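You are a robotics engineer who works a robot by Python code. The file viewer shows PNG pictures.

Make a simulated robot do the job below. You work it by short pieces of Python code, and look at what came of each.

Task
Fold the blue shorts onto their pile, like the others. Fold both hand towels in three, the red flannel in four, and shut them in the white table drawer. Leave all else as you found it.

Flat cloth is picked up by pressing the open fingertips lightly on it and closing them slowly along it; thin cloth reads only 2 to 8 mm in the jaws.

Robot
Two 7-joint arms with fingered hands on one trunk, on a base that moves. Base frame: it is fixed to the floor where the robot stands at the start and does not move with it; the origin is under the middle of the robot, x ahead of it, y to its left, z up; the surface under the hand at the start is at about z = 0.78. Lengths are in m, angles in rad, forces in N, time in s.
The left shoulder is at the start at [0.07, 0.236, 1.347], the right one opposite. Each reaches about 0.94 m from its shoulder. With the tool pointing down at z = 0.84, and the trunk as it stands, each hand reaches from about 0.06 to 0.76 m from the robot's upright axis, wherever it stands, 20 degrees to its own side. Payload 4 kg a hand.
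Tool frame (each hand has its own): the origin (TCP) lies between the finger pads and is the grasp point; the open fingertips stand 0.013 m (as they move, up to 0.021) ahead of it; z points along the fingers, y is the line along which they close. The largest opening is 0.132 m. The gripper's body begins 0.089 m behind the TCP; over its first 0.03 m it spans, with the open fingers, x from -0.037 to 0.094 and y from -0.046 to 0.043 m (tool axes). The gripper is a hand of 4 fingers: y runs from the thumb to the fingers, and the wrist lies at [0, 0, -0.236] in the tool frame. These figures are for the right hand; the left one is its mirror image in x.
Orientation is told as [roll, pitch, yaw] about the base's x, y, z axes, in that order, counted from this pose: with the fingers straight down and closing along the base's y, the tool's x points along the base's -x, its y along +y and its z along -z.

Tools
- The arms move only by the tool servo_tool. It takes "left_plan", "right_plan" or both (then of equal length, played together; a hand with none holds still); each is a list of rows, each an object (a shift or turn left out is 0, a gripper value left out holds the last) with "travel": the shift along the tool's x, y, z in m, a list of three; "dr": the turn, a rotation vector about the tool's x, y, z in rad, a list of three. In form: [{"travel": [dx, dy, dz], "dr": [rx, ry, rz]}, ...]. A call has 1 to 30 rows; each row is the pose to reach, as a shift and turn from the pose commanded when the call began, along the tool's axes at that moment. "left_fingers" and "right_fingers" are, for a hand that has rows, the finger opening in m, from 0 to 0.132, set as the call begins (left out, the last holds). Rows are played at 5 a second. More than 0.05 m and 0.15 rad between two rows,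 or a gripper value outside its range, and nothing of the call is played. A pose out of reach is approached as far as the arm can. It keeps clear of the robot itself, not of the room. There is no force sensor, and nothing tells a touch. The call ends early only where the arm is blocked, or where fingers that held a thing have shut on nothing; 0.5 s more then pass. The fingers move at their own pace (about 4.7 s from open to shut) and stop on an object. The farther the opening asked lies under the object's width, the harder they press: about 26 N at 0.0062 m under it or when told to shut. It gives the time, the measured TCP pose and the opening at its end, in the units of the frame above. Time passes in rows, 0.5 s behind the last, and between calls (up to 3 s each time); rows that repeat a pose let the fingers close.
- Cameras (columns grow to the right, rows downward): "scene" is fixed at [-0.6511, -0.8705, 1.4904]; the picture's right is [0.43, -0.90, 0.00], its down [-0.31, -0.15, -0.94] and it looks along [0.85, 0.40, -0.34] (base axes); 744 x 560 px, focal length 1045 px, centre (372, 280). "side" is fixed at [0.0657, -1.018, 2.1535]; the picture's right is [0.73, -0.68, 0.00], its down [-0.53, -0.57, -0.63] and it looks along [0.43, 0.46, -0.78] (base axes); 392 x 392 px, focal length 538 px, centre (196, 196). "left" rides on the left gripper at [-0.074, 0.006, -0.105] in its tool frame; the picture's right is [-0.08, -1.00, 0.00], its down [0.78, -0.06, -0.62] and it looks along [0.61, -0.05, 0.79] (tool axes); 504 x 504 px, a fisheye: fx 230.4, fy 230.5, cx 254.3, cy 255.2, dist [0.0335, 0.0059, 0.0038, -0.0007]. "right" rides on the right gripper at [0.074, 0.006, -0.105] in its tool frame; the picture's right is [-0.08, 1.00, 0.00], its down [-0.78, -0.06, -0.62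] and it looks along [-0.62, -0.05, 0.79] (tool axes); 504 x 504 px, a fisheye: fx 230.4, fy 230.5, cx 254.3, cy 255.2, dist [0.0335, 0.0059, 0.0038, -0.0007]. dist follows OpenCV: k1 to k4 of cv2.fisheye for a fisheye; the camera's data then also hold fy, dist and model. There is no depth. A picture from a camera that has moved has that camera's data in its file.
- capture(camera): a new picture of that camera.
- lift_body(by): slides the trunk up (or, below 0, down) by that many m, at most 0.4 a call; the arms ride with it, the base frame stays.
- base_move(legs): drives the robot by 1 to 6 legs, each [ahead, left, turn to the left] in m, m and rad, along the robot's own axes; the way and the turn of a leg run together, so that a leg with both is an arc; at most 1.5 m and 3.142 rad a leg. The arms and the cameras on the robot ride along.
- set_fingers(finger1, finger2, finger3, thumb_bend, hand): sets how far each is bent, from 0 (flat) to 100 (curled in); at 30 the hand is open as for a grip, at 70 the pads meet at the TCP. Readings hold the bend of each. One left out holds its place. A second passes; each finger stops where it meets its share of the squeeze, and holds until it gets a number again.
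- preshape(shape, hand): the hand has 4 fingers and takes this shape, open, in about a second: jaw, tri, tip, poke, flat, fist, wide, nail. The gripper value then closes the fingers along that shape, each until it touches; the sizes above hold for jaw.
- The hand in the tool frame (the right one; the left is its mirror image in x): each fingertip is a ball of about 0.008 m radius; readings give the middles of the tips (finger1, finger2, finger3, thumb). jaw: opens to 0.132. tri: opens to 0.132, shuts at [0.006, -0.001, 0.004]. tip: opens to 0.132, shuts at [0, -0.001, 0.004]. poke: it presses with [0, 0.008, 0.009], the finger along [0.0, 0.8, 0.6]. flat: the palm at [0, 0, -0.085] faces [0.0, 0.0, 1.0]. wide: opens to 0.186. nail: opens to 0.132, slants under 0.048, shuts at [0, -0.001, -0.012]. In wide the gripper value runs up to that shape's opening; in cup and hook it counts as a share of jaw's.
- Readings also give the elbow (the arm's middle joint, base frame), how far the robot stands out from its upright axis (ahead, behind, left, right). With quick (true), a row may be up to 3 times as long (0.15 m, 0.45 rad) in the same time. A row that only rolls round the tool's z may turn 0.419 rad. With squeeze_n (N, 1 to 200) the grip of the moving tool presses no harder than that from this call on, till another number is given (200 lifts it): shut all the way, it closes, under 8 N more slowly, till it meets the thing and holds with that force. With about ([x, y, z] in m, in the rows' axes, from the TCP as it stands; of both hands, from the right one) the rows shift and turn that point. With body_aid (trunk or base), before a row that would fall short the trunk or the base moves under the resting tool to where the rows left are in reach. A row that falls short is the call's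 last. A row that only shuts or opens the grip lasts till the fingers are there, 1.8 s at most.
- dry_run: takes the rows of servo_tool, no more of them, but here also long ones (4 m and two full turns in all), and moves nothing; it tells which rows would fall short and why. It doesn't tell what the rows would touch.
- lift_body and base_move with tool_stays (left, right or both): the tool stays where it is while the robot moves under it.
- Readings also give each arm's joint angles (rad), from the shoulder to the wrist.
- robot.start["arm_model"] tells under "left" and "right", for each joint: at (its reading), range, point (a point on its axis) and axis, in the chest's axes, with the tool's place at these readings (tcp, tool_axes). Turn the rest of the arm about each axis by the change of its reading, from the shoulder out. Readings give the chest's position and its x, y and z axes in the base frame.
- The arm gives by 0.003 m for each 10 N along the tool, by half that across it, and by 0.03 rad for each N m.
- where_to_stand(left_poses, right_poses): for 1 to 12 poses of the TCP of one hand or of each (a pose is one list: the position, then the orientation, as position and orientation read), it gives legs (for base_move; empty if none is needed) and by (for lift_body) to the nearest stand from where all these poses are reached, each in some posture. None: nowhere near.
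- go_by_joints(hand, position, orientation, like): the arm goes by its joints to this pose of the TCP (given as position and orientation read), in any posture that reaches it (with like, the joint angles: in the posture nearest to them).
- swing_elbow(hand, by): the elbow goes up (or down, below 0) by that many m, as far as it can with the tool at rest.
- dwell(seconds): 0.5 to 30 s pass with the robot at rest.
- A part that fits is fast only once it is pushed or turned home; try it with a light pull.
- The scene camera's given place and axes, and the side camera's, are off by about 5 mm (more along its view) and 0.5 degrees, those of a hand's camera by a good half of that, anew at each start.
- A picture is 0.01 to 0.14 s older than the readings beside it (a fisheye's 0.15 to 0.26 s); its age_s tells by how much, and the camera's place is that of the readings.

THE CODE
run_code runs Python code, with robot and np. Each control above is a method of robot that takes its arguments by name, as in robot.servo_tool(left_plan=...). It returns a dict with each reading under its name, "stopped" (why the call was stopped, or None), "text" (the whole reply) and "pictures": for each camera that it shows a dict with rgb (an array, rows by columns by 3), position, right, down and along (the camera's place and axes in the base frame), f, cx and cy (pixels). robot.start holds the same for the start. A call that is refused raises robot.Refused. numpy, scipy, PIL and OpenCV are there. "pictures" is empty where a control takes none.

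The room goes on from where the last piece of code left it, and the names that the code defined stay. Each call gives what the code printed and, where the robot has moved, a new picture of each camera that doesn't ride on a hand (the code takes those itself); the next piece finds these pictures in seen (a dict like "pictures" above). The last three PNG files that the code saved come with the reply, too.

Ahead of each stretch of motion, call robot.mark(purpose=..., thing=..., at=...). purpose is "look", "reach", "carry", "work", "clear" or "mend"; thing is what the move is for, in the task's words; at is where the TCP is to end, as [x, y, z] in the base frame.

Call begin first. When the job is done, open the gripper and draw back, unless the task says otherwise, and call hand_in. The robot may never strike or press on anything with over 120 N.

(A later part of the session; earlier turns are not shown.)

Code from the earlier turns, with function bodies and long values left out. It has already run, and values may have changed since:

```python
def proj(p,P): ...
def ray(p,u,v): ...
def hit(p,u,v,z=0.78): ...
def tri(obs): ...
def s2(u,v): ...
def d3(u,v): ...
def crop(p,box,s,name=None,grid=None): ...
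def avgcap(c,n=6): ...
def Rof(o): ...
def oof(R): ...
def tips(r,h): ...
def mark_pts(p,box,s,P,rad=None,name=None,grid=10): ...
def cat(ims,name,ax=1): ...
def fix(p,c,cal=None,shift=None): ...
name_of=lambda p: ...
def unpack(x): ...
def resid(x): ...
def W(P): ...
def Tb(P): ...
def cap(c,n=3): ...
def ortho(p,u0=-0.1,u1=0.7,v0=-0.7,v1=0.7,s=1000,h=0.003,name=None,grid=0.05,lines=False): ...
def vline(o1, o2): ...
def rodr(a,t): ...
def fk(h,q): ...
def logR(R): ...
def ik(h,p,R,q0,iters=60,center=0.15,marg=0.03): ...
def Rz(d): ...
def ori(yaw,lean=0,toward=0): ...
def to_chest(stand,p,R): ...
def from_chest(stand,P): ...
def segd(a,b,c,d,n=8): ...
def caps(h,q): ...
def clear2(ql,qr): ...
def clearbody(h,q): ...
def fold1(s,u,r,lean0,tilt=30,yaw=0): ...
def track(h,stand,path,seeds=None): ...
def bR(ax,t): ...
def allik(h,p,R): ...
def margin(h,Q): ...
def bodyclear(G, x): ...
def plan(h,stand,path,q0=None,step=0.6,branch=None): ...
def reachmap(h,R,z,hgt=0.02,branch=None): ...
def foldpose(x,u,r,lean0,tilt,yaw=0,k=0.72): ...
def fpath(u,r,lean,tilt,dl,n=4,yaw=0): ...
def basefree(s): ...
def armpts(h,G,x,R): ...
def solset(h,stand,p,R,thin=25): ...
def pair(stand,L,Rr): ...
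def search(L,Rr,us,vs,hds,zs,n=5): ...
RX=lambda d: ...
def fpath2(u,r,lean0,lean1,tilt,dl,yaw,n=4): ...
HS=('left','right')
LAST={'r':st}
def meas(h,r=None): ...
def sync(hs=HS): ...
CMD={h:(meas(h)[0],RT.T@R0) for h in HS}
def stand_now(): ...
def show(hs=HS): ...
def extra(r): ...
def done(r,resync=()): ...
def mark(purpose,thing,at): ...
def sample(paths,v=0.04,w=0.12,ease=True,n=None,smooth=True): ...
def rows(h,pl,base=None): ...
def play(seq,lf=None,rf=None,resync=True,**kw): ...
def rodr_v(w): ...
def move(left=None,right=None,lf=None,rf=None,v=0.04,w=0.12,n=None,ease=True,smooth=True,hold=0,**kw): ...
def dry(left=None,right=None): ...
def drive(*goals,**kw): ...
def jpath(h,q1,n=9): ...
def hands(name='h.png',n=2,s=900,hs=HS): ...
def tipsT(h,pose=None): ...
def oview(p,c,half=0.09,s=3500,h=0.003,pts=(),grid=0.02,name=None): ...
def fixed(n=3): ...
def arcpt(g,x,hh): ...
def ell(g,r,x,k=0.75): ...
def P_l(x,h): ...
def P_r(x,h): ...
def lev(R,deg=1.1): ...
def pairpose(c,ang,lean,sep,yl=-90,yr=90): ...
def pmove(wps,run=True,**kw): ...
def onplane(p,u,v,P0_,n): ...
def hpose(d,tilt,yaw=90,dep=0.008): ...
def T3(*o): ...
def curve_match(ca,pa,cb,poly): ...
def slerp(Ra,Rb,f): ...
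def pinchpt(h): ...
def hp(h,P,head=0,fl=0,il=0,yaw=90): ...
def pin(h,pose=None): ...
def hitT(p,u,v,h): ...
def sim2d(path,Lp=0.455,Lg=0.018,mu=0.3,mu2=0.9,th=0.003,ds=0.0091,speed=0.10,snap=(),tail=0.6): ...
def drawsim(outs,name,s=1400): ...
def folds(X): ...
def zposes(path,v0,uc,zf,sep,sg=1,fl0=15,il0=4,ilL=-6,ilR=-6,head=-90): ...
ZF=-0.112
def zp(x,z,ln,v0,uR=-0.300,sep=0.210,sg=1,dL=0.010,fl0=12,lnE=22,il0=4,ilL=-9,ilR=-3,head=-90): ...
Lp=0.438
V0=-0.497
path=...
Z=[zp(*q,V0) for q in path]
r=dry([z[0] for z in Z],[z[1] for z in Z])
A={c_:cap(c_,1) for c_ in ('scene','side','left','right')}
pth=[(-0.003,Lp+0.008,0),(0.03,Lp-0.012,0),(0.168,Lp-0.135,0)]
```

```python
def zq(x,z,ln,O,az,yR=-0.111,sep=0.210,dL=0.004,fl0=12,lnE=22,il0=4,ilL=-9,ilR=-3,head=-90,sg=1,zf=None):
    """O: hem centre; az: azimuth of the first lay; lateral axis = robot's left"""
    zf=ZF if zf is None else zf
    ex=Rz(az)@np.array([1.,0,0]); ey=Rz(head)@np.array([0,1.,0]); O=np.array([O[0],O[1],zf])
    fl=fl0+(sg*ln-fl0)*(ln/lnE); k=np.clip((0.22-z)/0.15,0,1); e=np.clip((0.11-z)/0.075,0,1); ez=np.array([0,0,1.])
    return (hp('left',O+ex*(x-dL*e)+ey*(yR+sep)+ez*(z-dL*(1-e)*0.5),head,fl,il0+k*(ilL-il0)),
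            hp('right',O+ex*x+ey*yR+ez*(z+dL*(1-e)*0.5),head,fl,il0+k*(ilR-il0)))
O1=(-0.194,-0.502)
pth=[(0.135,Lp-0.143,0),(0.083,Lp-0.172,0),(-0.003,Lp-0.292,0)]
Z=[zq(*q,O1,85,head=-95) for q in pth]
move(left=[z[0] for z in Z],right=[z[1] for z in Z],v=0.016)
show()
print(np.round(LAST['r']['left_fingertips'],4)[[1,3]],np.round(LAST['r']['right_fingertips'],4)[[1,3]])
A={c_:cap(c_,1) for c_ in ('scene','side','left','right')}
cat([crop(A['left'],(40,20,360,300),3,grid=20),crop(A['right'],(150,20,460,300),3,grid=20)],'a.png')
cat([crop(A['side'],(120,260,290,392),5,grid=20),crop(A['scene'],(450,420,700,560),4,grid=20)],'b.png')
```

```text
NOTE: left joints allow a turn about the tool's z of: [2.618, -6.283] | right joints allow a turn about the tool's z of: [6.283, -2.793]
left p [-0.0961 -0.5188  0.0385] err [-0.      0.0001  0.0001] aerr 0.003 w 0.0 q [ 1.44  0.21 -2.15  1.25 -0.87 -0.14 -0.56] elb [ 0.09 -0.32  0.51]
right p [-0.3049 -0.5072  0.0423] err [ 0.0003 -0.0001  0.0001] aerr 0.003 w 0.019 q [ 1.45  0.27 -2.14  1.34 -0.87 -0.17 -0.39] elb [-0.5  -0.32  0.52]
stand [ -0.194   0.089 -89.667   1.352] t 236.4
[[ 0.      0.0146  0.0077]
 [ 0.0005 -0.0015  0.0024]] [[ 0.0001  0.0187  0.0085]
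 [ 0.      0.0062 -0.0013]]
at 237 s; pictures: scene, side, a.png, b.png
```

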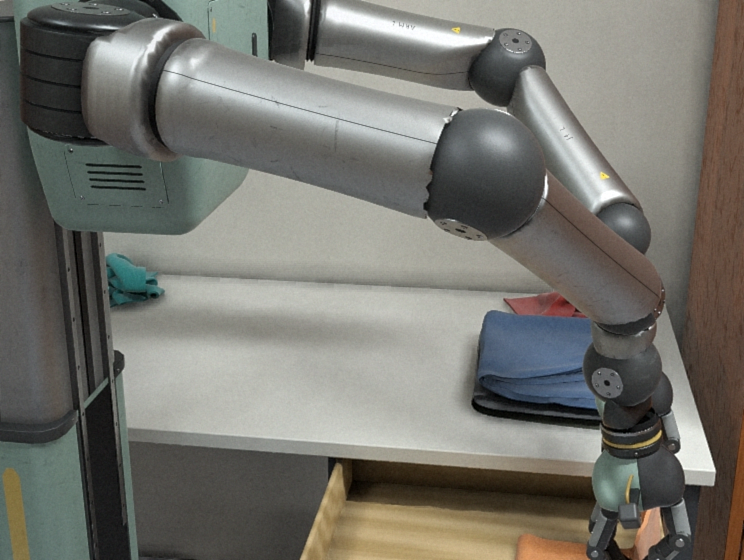

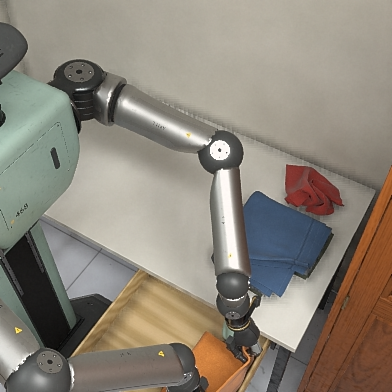

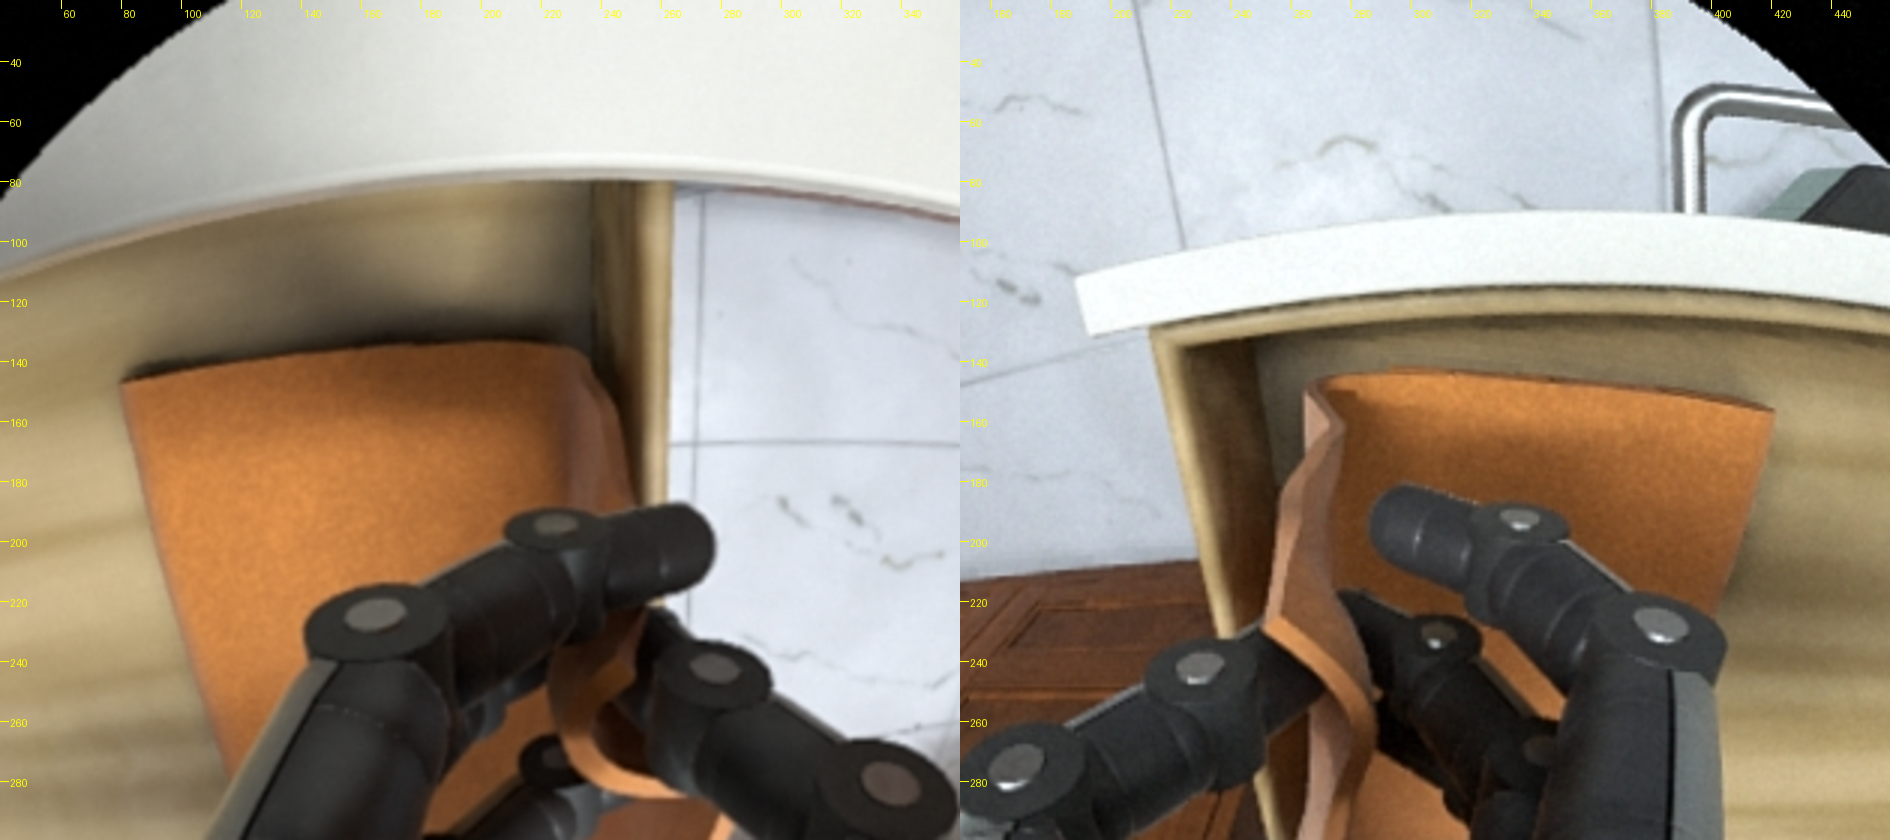

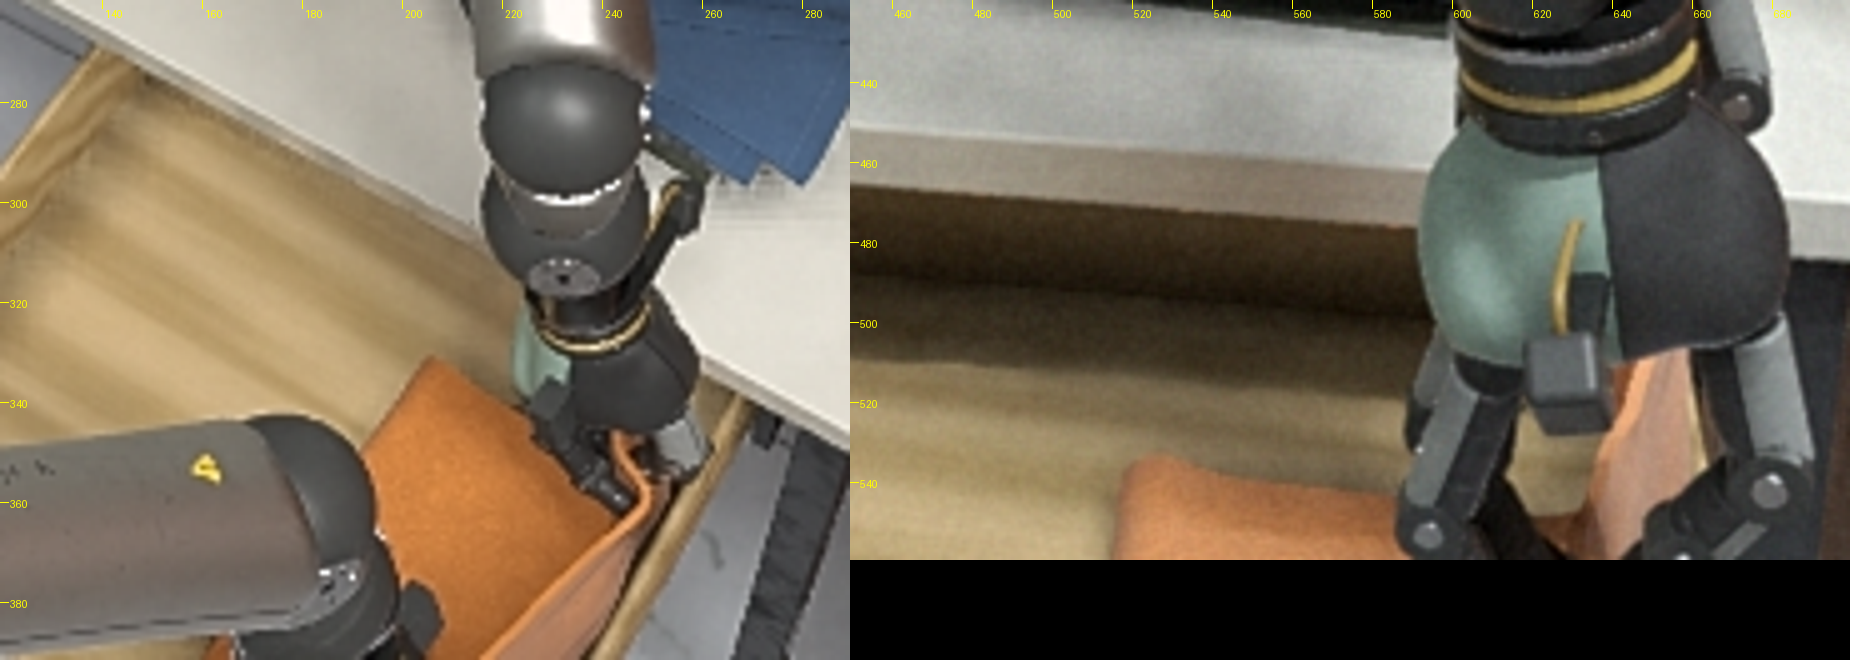

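```python
fl_=hitT(A['left'],80,147,ZF+0.012); fr_=hitT(A['right'],420,156,ZF+0.012)
print(fl_,fr_,T3(('left',80,147),('side',206,331)),T3(('left',80,147),('scene',519,536)))
ex=Rz(85)@np.array([1.,0,0]); ey=Rz(-5)@np.array([1.,0,0]); O=np.array([*O1,0])
print('fold x',(fl_-O)@ex,(fr_-O)@ex,'y',(fl_-O)@ey,(fr_-O)@ey)
print('hem corner R',hitT(A['right'],289,142,ZF+0.003))
cat([ortho(A['left'],-0.4,0.02,-0.58,-0.2,2200,ZF+0.008),ortho(A['right'],-0.4,0.02,-0.58,-0.2,2200,ZF+0.008)],'a.png')
base=[(-0.003,Lp+0.008,0),(0.03,Lp-0.012,0),(0.172,Lp-0.135,0),(0.135,Lp-0.143,0),(0.083,Lp-0.172,0),(-0.003,Lp-0.292,0)]
outs=[]
for Lg in (0.014,0.017,0.02):
    o=sim2d(base+[(0.068,Lp-0.332,10),(0.122,0.036,22)],Lp=Lp,Lg=Lg,speed=0.07); outs.append(o); print(Lg,folds(o[5]),folds(o[-1]))
drawsim(outs,'b.png')
```

```text
[-0.046 -0.369 -0.1  ] [-0.314 -0.35  -0.1  ] (array([-0.045, -0.375, -0.089]), array([0.0003, 0.0003])) (array([-0.046, -0.37 , -0.098]), array([0.0002, 0.0002]))
fold x 0.14539294477285555 0.14096290498022637 y 0.13584510153213983 -0.13279103666865352
hem corner R [-0.327 -0.493 -0.109]
0.014 ('free 0.007', [0.144, -0.003], 'pinch 0.068', 'h 0.061') ('free 0.006', [0.143, 0.003, 0.122], 'pinch 0.122', 'h 0.017')
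0.017 ('free 0.010', [0.147, -0.005], 'pinch 0.068', 'h 0.062') ('free 0.009', [0.145, 0.003], 'pinch 0.122', 'h 0.019')
0.02 ('free -0.001', [0.144, -0.004], 'pinch 0.068', 'h 0.063') ('free -0.001', [0.144, 0.006], 'pinch 0.122', 'h 0.022')
at 237 s; pictures: a.png, b.png
```

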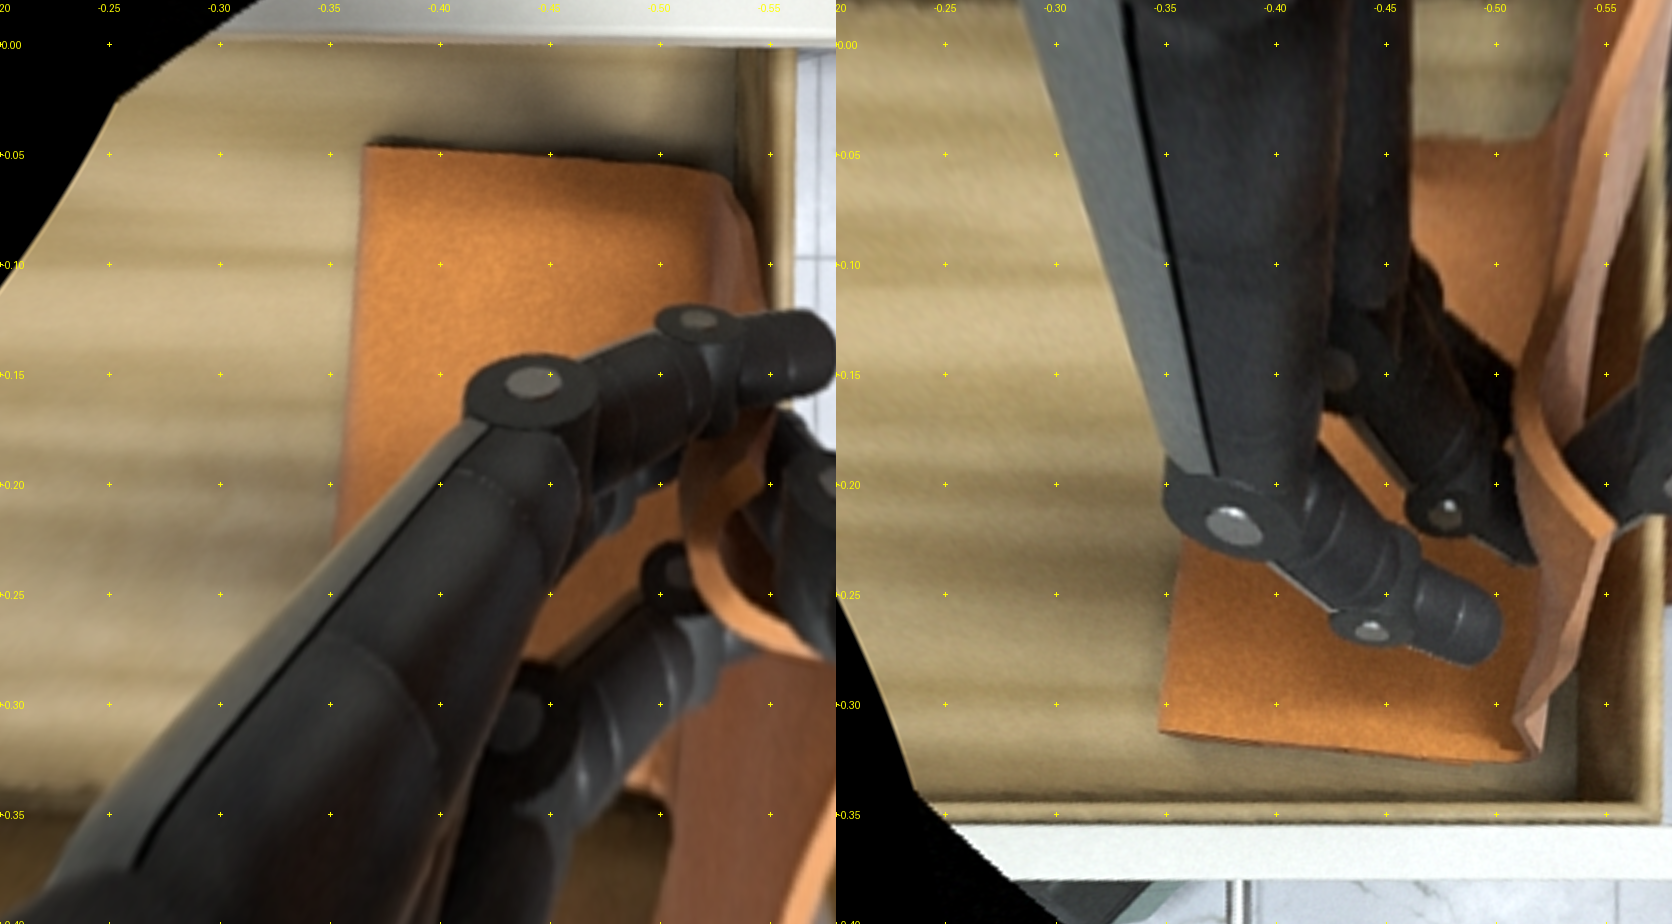

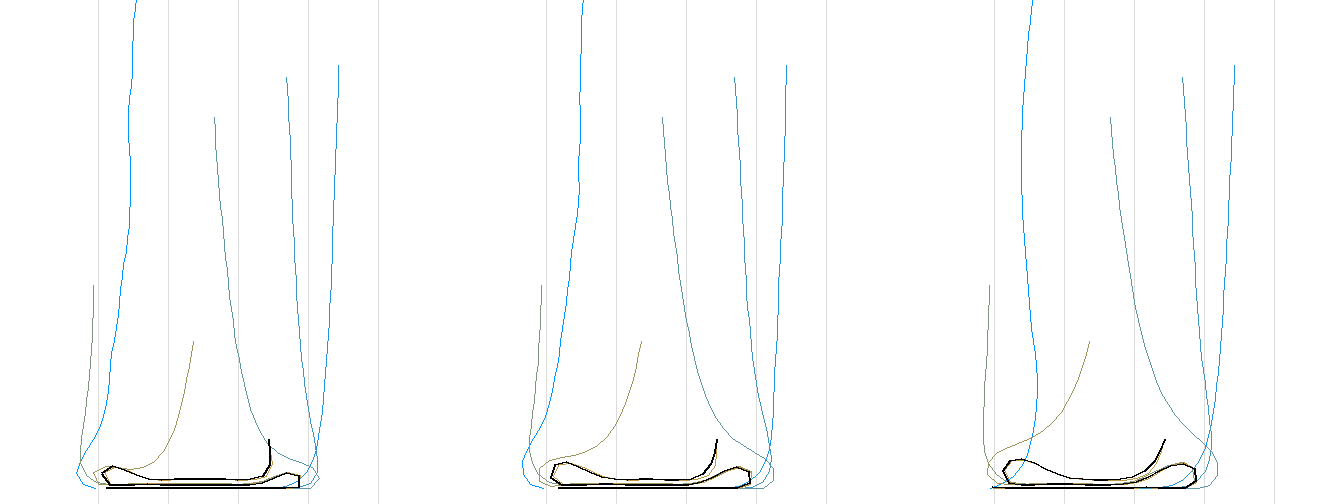

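```python
last=[(0.003,Lp-0.305,0),(0.062,Lp-0.342,10),(0.119,0.033,22)]
for Lg in (0.017,0.02):
    o=sim2d(base+last,Lp=Lp,Lg=Lg,speed=0.07); print(Lg,folds(o[-1]))
Z=[zq(*q,O1,85,head=-95,dL=0.002) for q in last]
move(left=[z[0] for z in Z],right=[z[1] for z in Z],v=0.014)
show()
print(np.round(LAST['r']['left_fingertips'],4)[[1,3]],np.round(LAST['r']['right_fingertips'],4)[[1,3]])
A={c_:cap(c_,1) for c_ in ('scene','side','left','right')}
cat([crop(A['left'],(0,0,504,504),2,grid=50).resize((940,940)),crop(A['right'],(0,0,504,504),2,grid=50).resize((940,940))],'a.png')
cat([crop(A['side'],(120,260,290,392),5,grid=20),crop(A['scene'],(450,420,700,560),4,grid=20)],'b.png')
```

```text
0.017 ('free 0.010', [0.148, -0.001], 'pinch 0.119', 'h 0.018')
0.02 ('free -0.000', [0.145, 0.005], 'pinch 0.119', 'h 0.022')
NOTE: left joints allow a turn about the tool's z of: [2.793, -6.283] | right joints allow a turn about the tool's z of: [6.283, -2.967]
left p [-0.0869 -0.3982 -0.0719] err [-0.0002 -0.     -0.    ] aerr 0.003 w 0.0 q [ 1.14  0.23 -2.18  1.43 -0.79 -0.74 -0.42] elb [ 0.09 -0.28  0.41]
right p [-0.295  -0.3836 -0.0712] err [-0.      0.0001 -0.0001] aerr 0.004 w 0.019 q [ 1.14  0.26 -2.17  1.49 -0.76 -0.74 -0.29] elb [-0.5  -0.28  0.41]
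stand [ -0.194   0.089 -89.667   1.351] t 240.3
[[ 0.      0.0146  0.0077]
 [ 0.0005 -0.0015  0.0024]] [[ 0.0001  0.0187  0.0085]
 [ 0.      0.0062 -0.0013]]
at 240 s; pictures: scene, side, a.png, b.png
```

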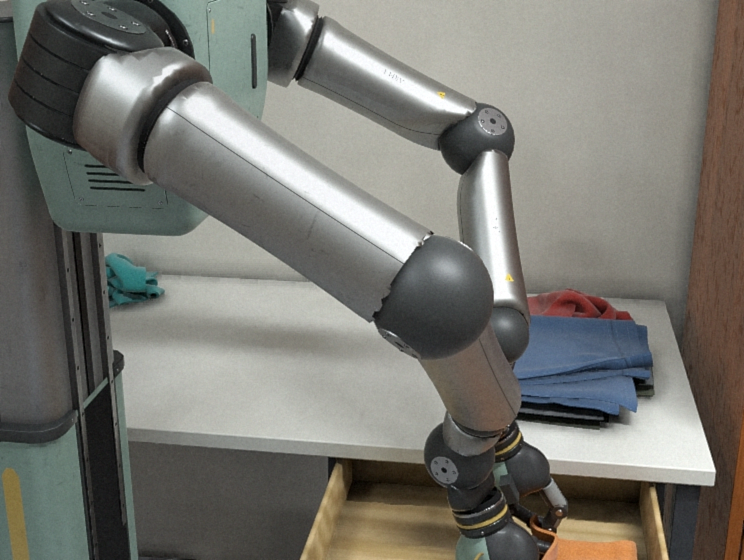

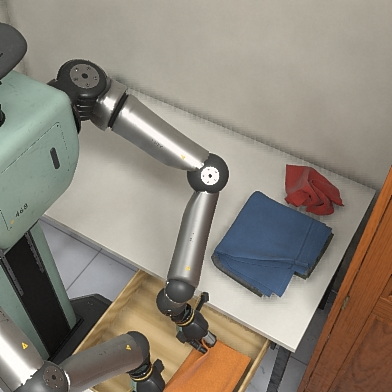

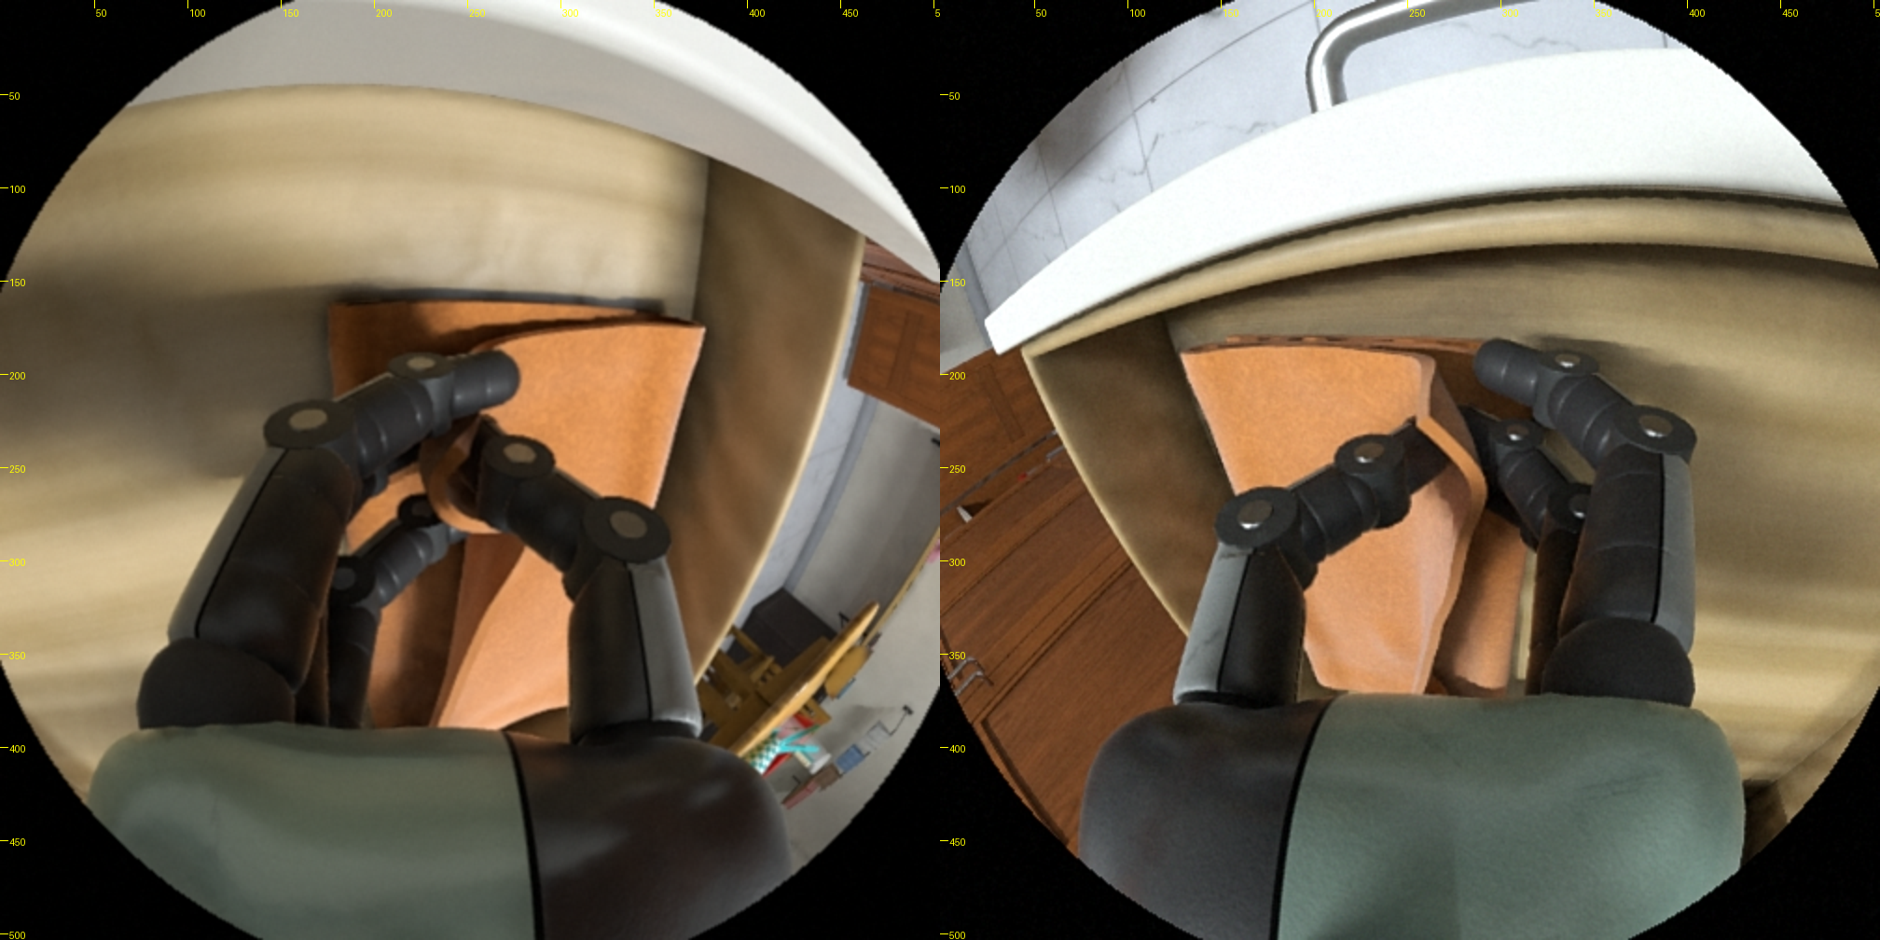

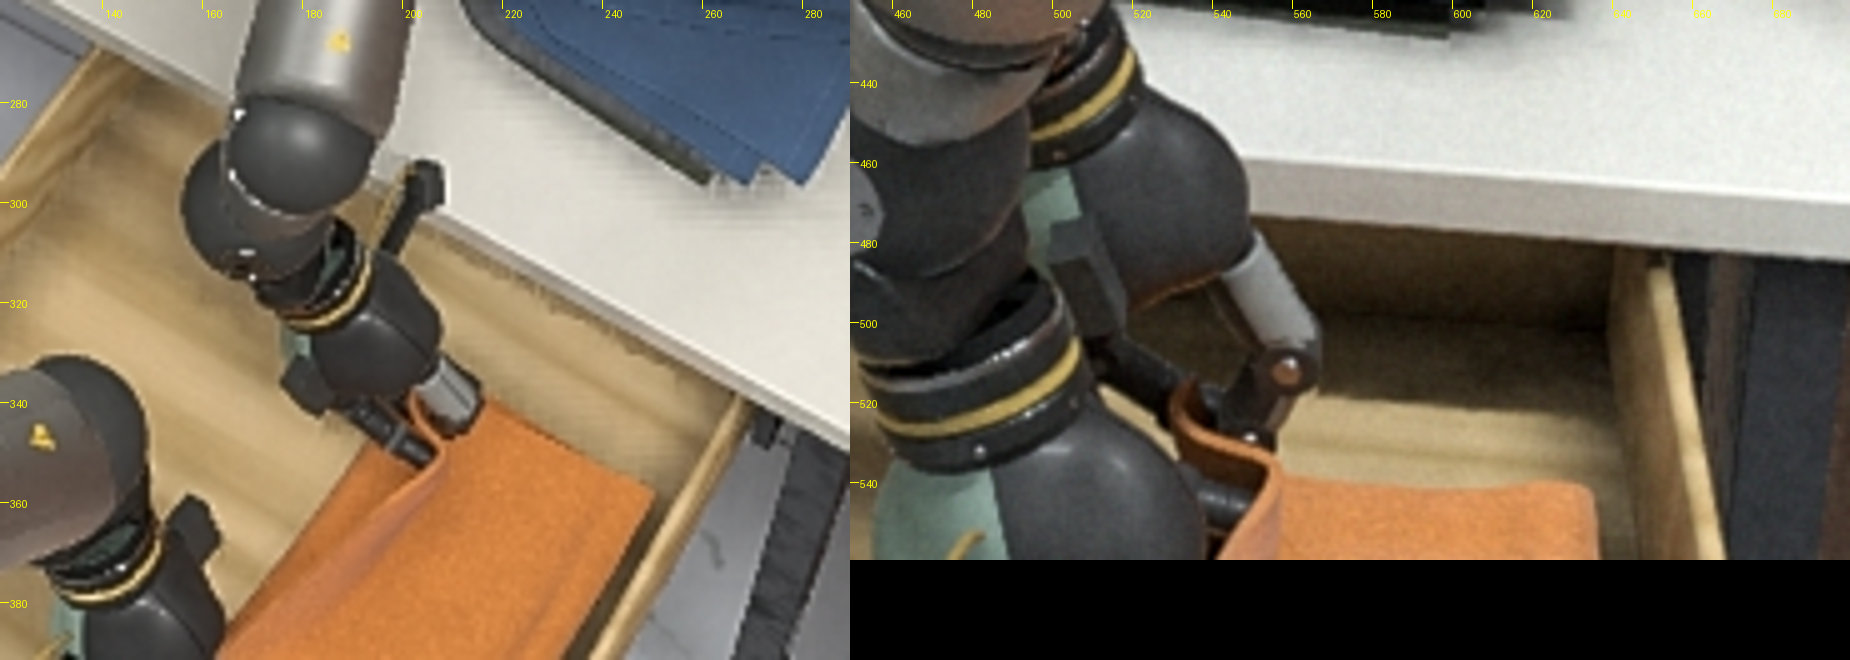

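```python
for h in HS: print(h,(tipsT(h)[:,2]-ZF).round(3))
def sh(h,d): return (CMD[h][0]+np.array(d,float),CMD[h][1])
mark('clear','orange hand towel',CMD['right'][0]+[0,0.10,0.16])
move(left=[sh('left',(0,0.004,0.004))],right=[sh('right',(0,0.004,0.005))],lf=0.034,rf=0.034,n=5,ease=False)
for h in HS: print(h,(tipsT(h)[:,2]-ZF).round(3))
up={h:hp(h,pin(h)+np.array([-0.01 if h=='left' else 0.0,0.085,0.16]),-92,15,2) for h in HS}
move(left=[sh('left',(-0.002,0.03,-0.001)),sh('left',(-0.003,0.058,0.004)),sh('left',(-0.005,0.075,0.04)),up['left']],right=[sh('right',(0,0.03,-0.001)),sh('right',(0,0.058,0.004)),sh('right',(0,0.075,0.04)),up['right']],v=0.02)
show()
A={c_:cap(c_,2) for c_ in ('scene','side','left','right')}
cat([crop(A['left'],(0,0,504,504),2,grid=50).resize((940,940)),crop(A['right'],(0,0,504,504),2,grid=50).resize((940,940))],'a.png')
cat([crop(A['side'],(120,260,290,392),5,grid=20),crop(A['scene'],(450,420,700,560),4,grid=20)],'b.png')
```

```text
left [0.044 0.028 0.037 0.038]
right [0.026 0.026 0.024 0.04 ]
NOTE: left joints allow a turn about the tool's z of: [2.793, -6.283] | right joints allow a turn about the tool's z of: [6.283, -2.967]
left [0.033 0.03  0.026 0.05 ]
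right [0.032 0.032 0.03  0.054]
NOTE: left joints allow a turn about the tool's z of: [3.142, -3.142] | right joints allow a turn about the tool's z of: [2.967, -3.316]
left p [-0.0952 -0.3101  0.092 ] err [0.     0.     0.0002] aerr 0.004 w 0.0336 q [ 1.34  0.5  -1.95  2.11 -1.19 -0.69 -0.06] elb [ 0.18 -0.29  0.49]
right p [-0.2955 -0.296   0.0928] err [-0.  0.  0.] aerr 0.003 w 0.0341 q [ 1.33  0.5  -1.95  2.14 -1.24 -0.71  0.06] elb [-0.57 -0.29  0.48]
stand [ -0.194   0.089 -89.667   1.351] t 245.4
at 245 s; pictures: scene, side, a.png, b.png
```

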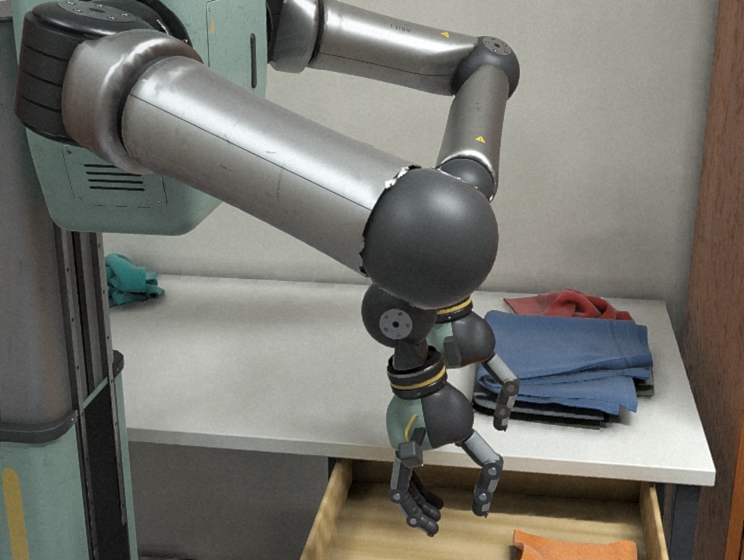

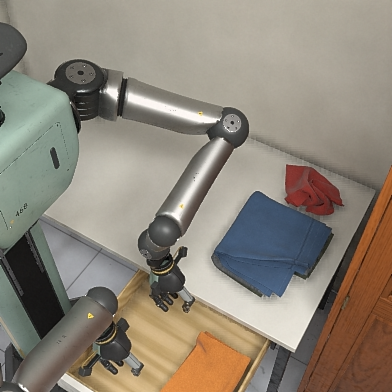

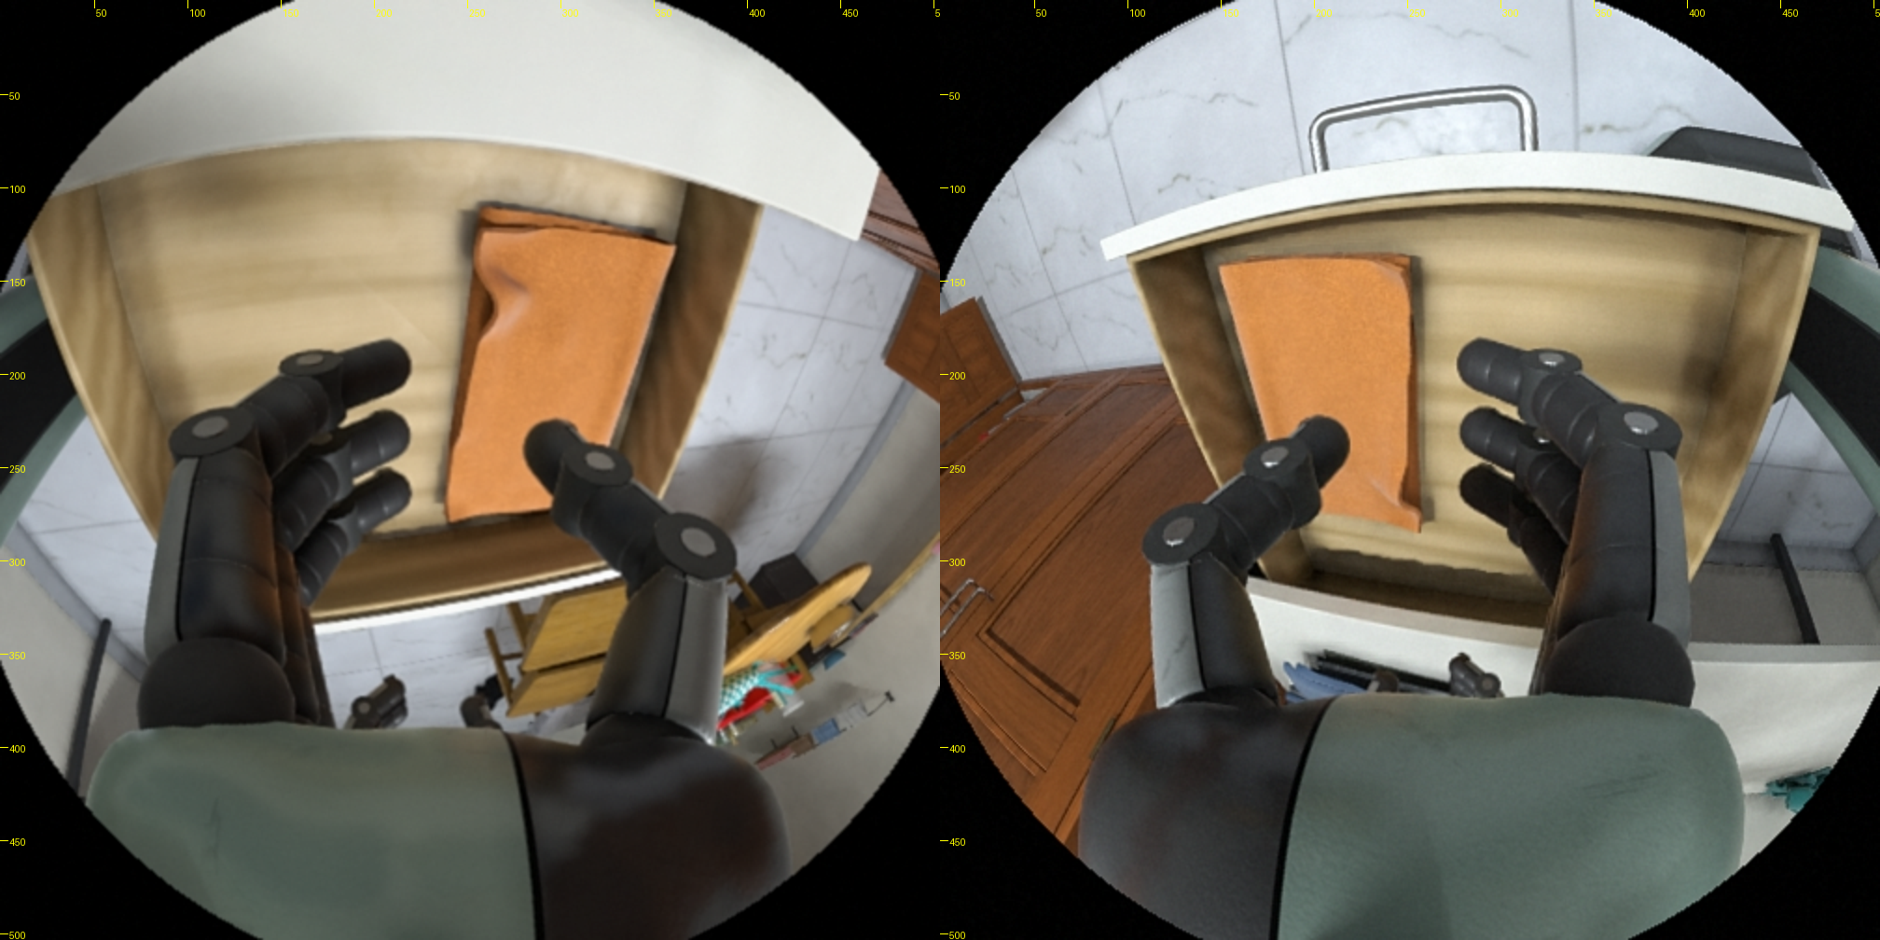

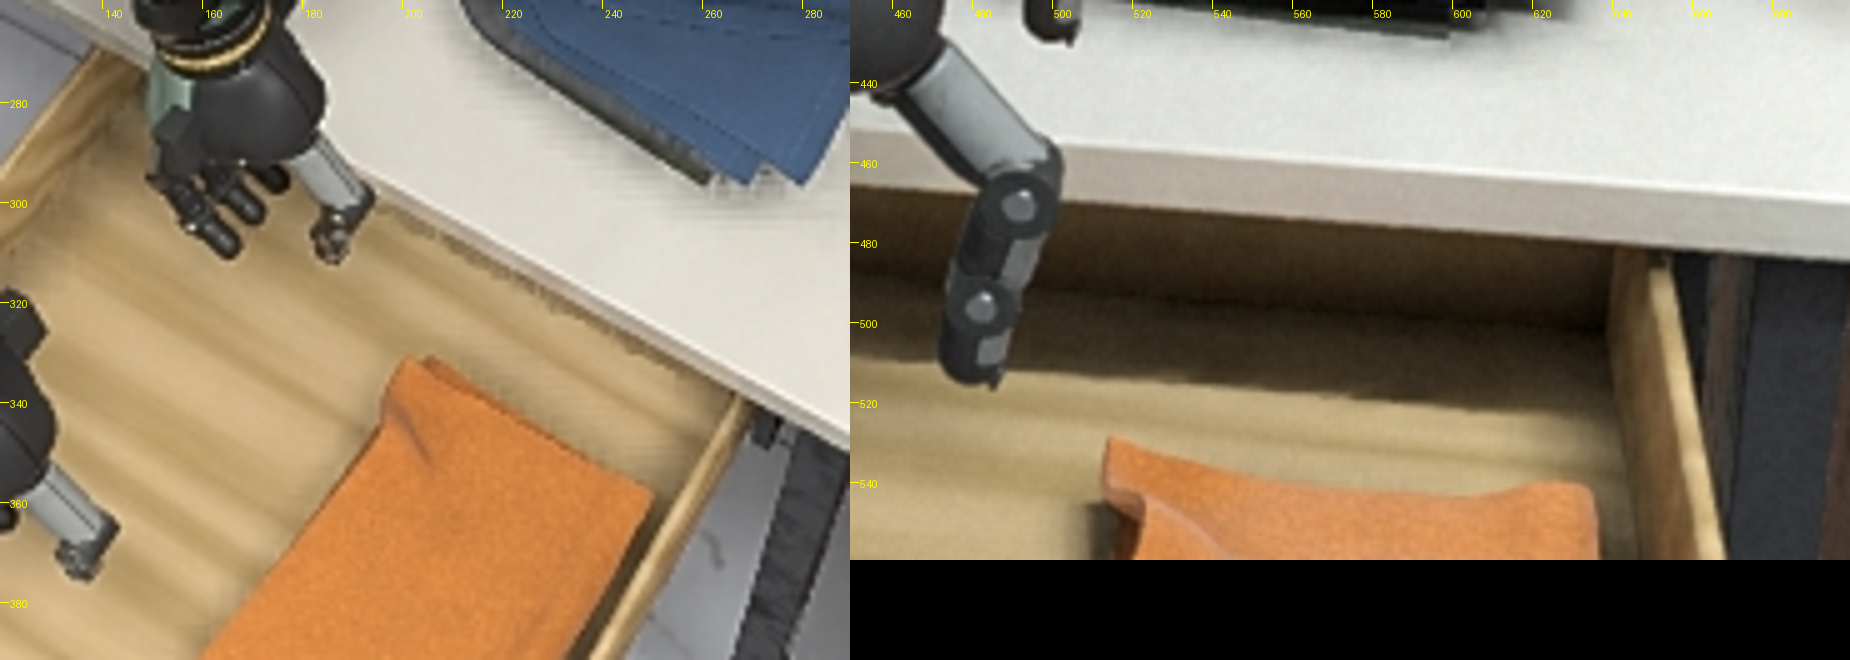

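```python
PO=dict(A)
cat([ortho(A['left'],-0.38,0.02,-0.58,-0.1,1900,ZF+0.012),ortho(A['right'],-0.38,0.02,-0.58,-0.1,1900,ZF+0.012)],'c.png')
mark('reach','teal hand towel',(0.45,0.42,0.05))
drive((-0.11,0.22,5))
show()
A={c_:cap(c_,2) for c_ in ('scene','side','left','right')}
cat([crop(A['left'],(0,0,504,504),2,grid=50).resize((940,940)),crop(A['right'],(0,0,504,504),2,grid=50).resize((940,940))],'a.png')
```

```text
left p [0.2905 0.3376 0.0918] err [0. 0. 0.] aerr 0.0 w 0.0336 q [ 1.34  0.5  -1.95  2.11 -1.19 -0.69 -0.06] elb [0.25 0.62 0.49]
right p [0.2862 0.1372 0.0928] err [0. 0. 0.] aerr 0.0 w 0.0341 q [ 1.33  0.49 -1.95  2.14 -1.24 -0.71  0.06] elb [ 0.29 -0.14  0.48]
stand [-0.104  0.22   2.751  1.351] t 249.8
at 250 s; pictures: scene, side, c.png, a.png
```

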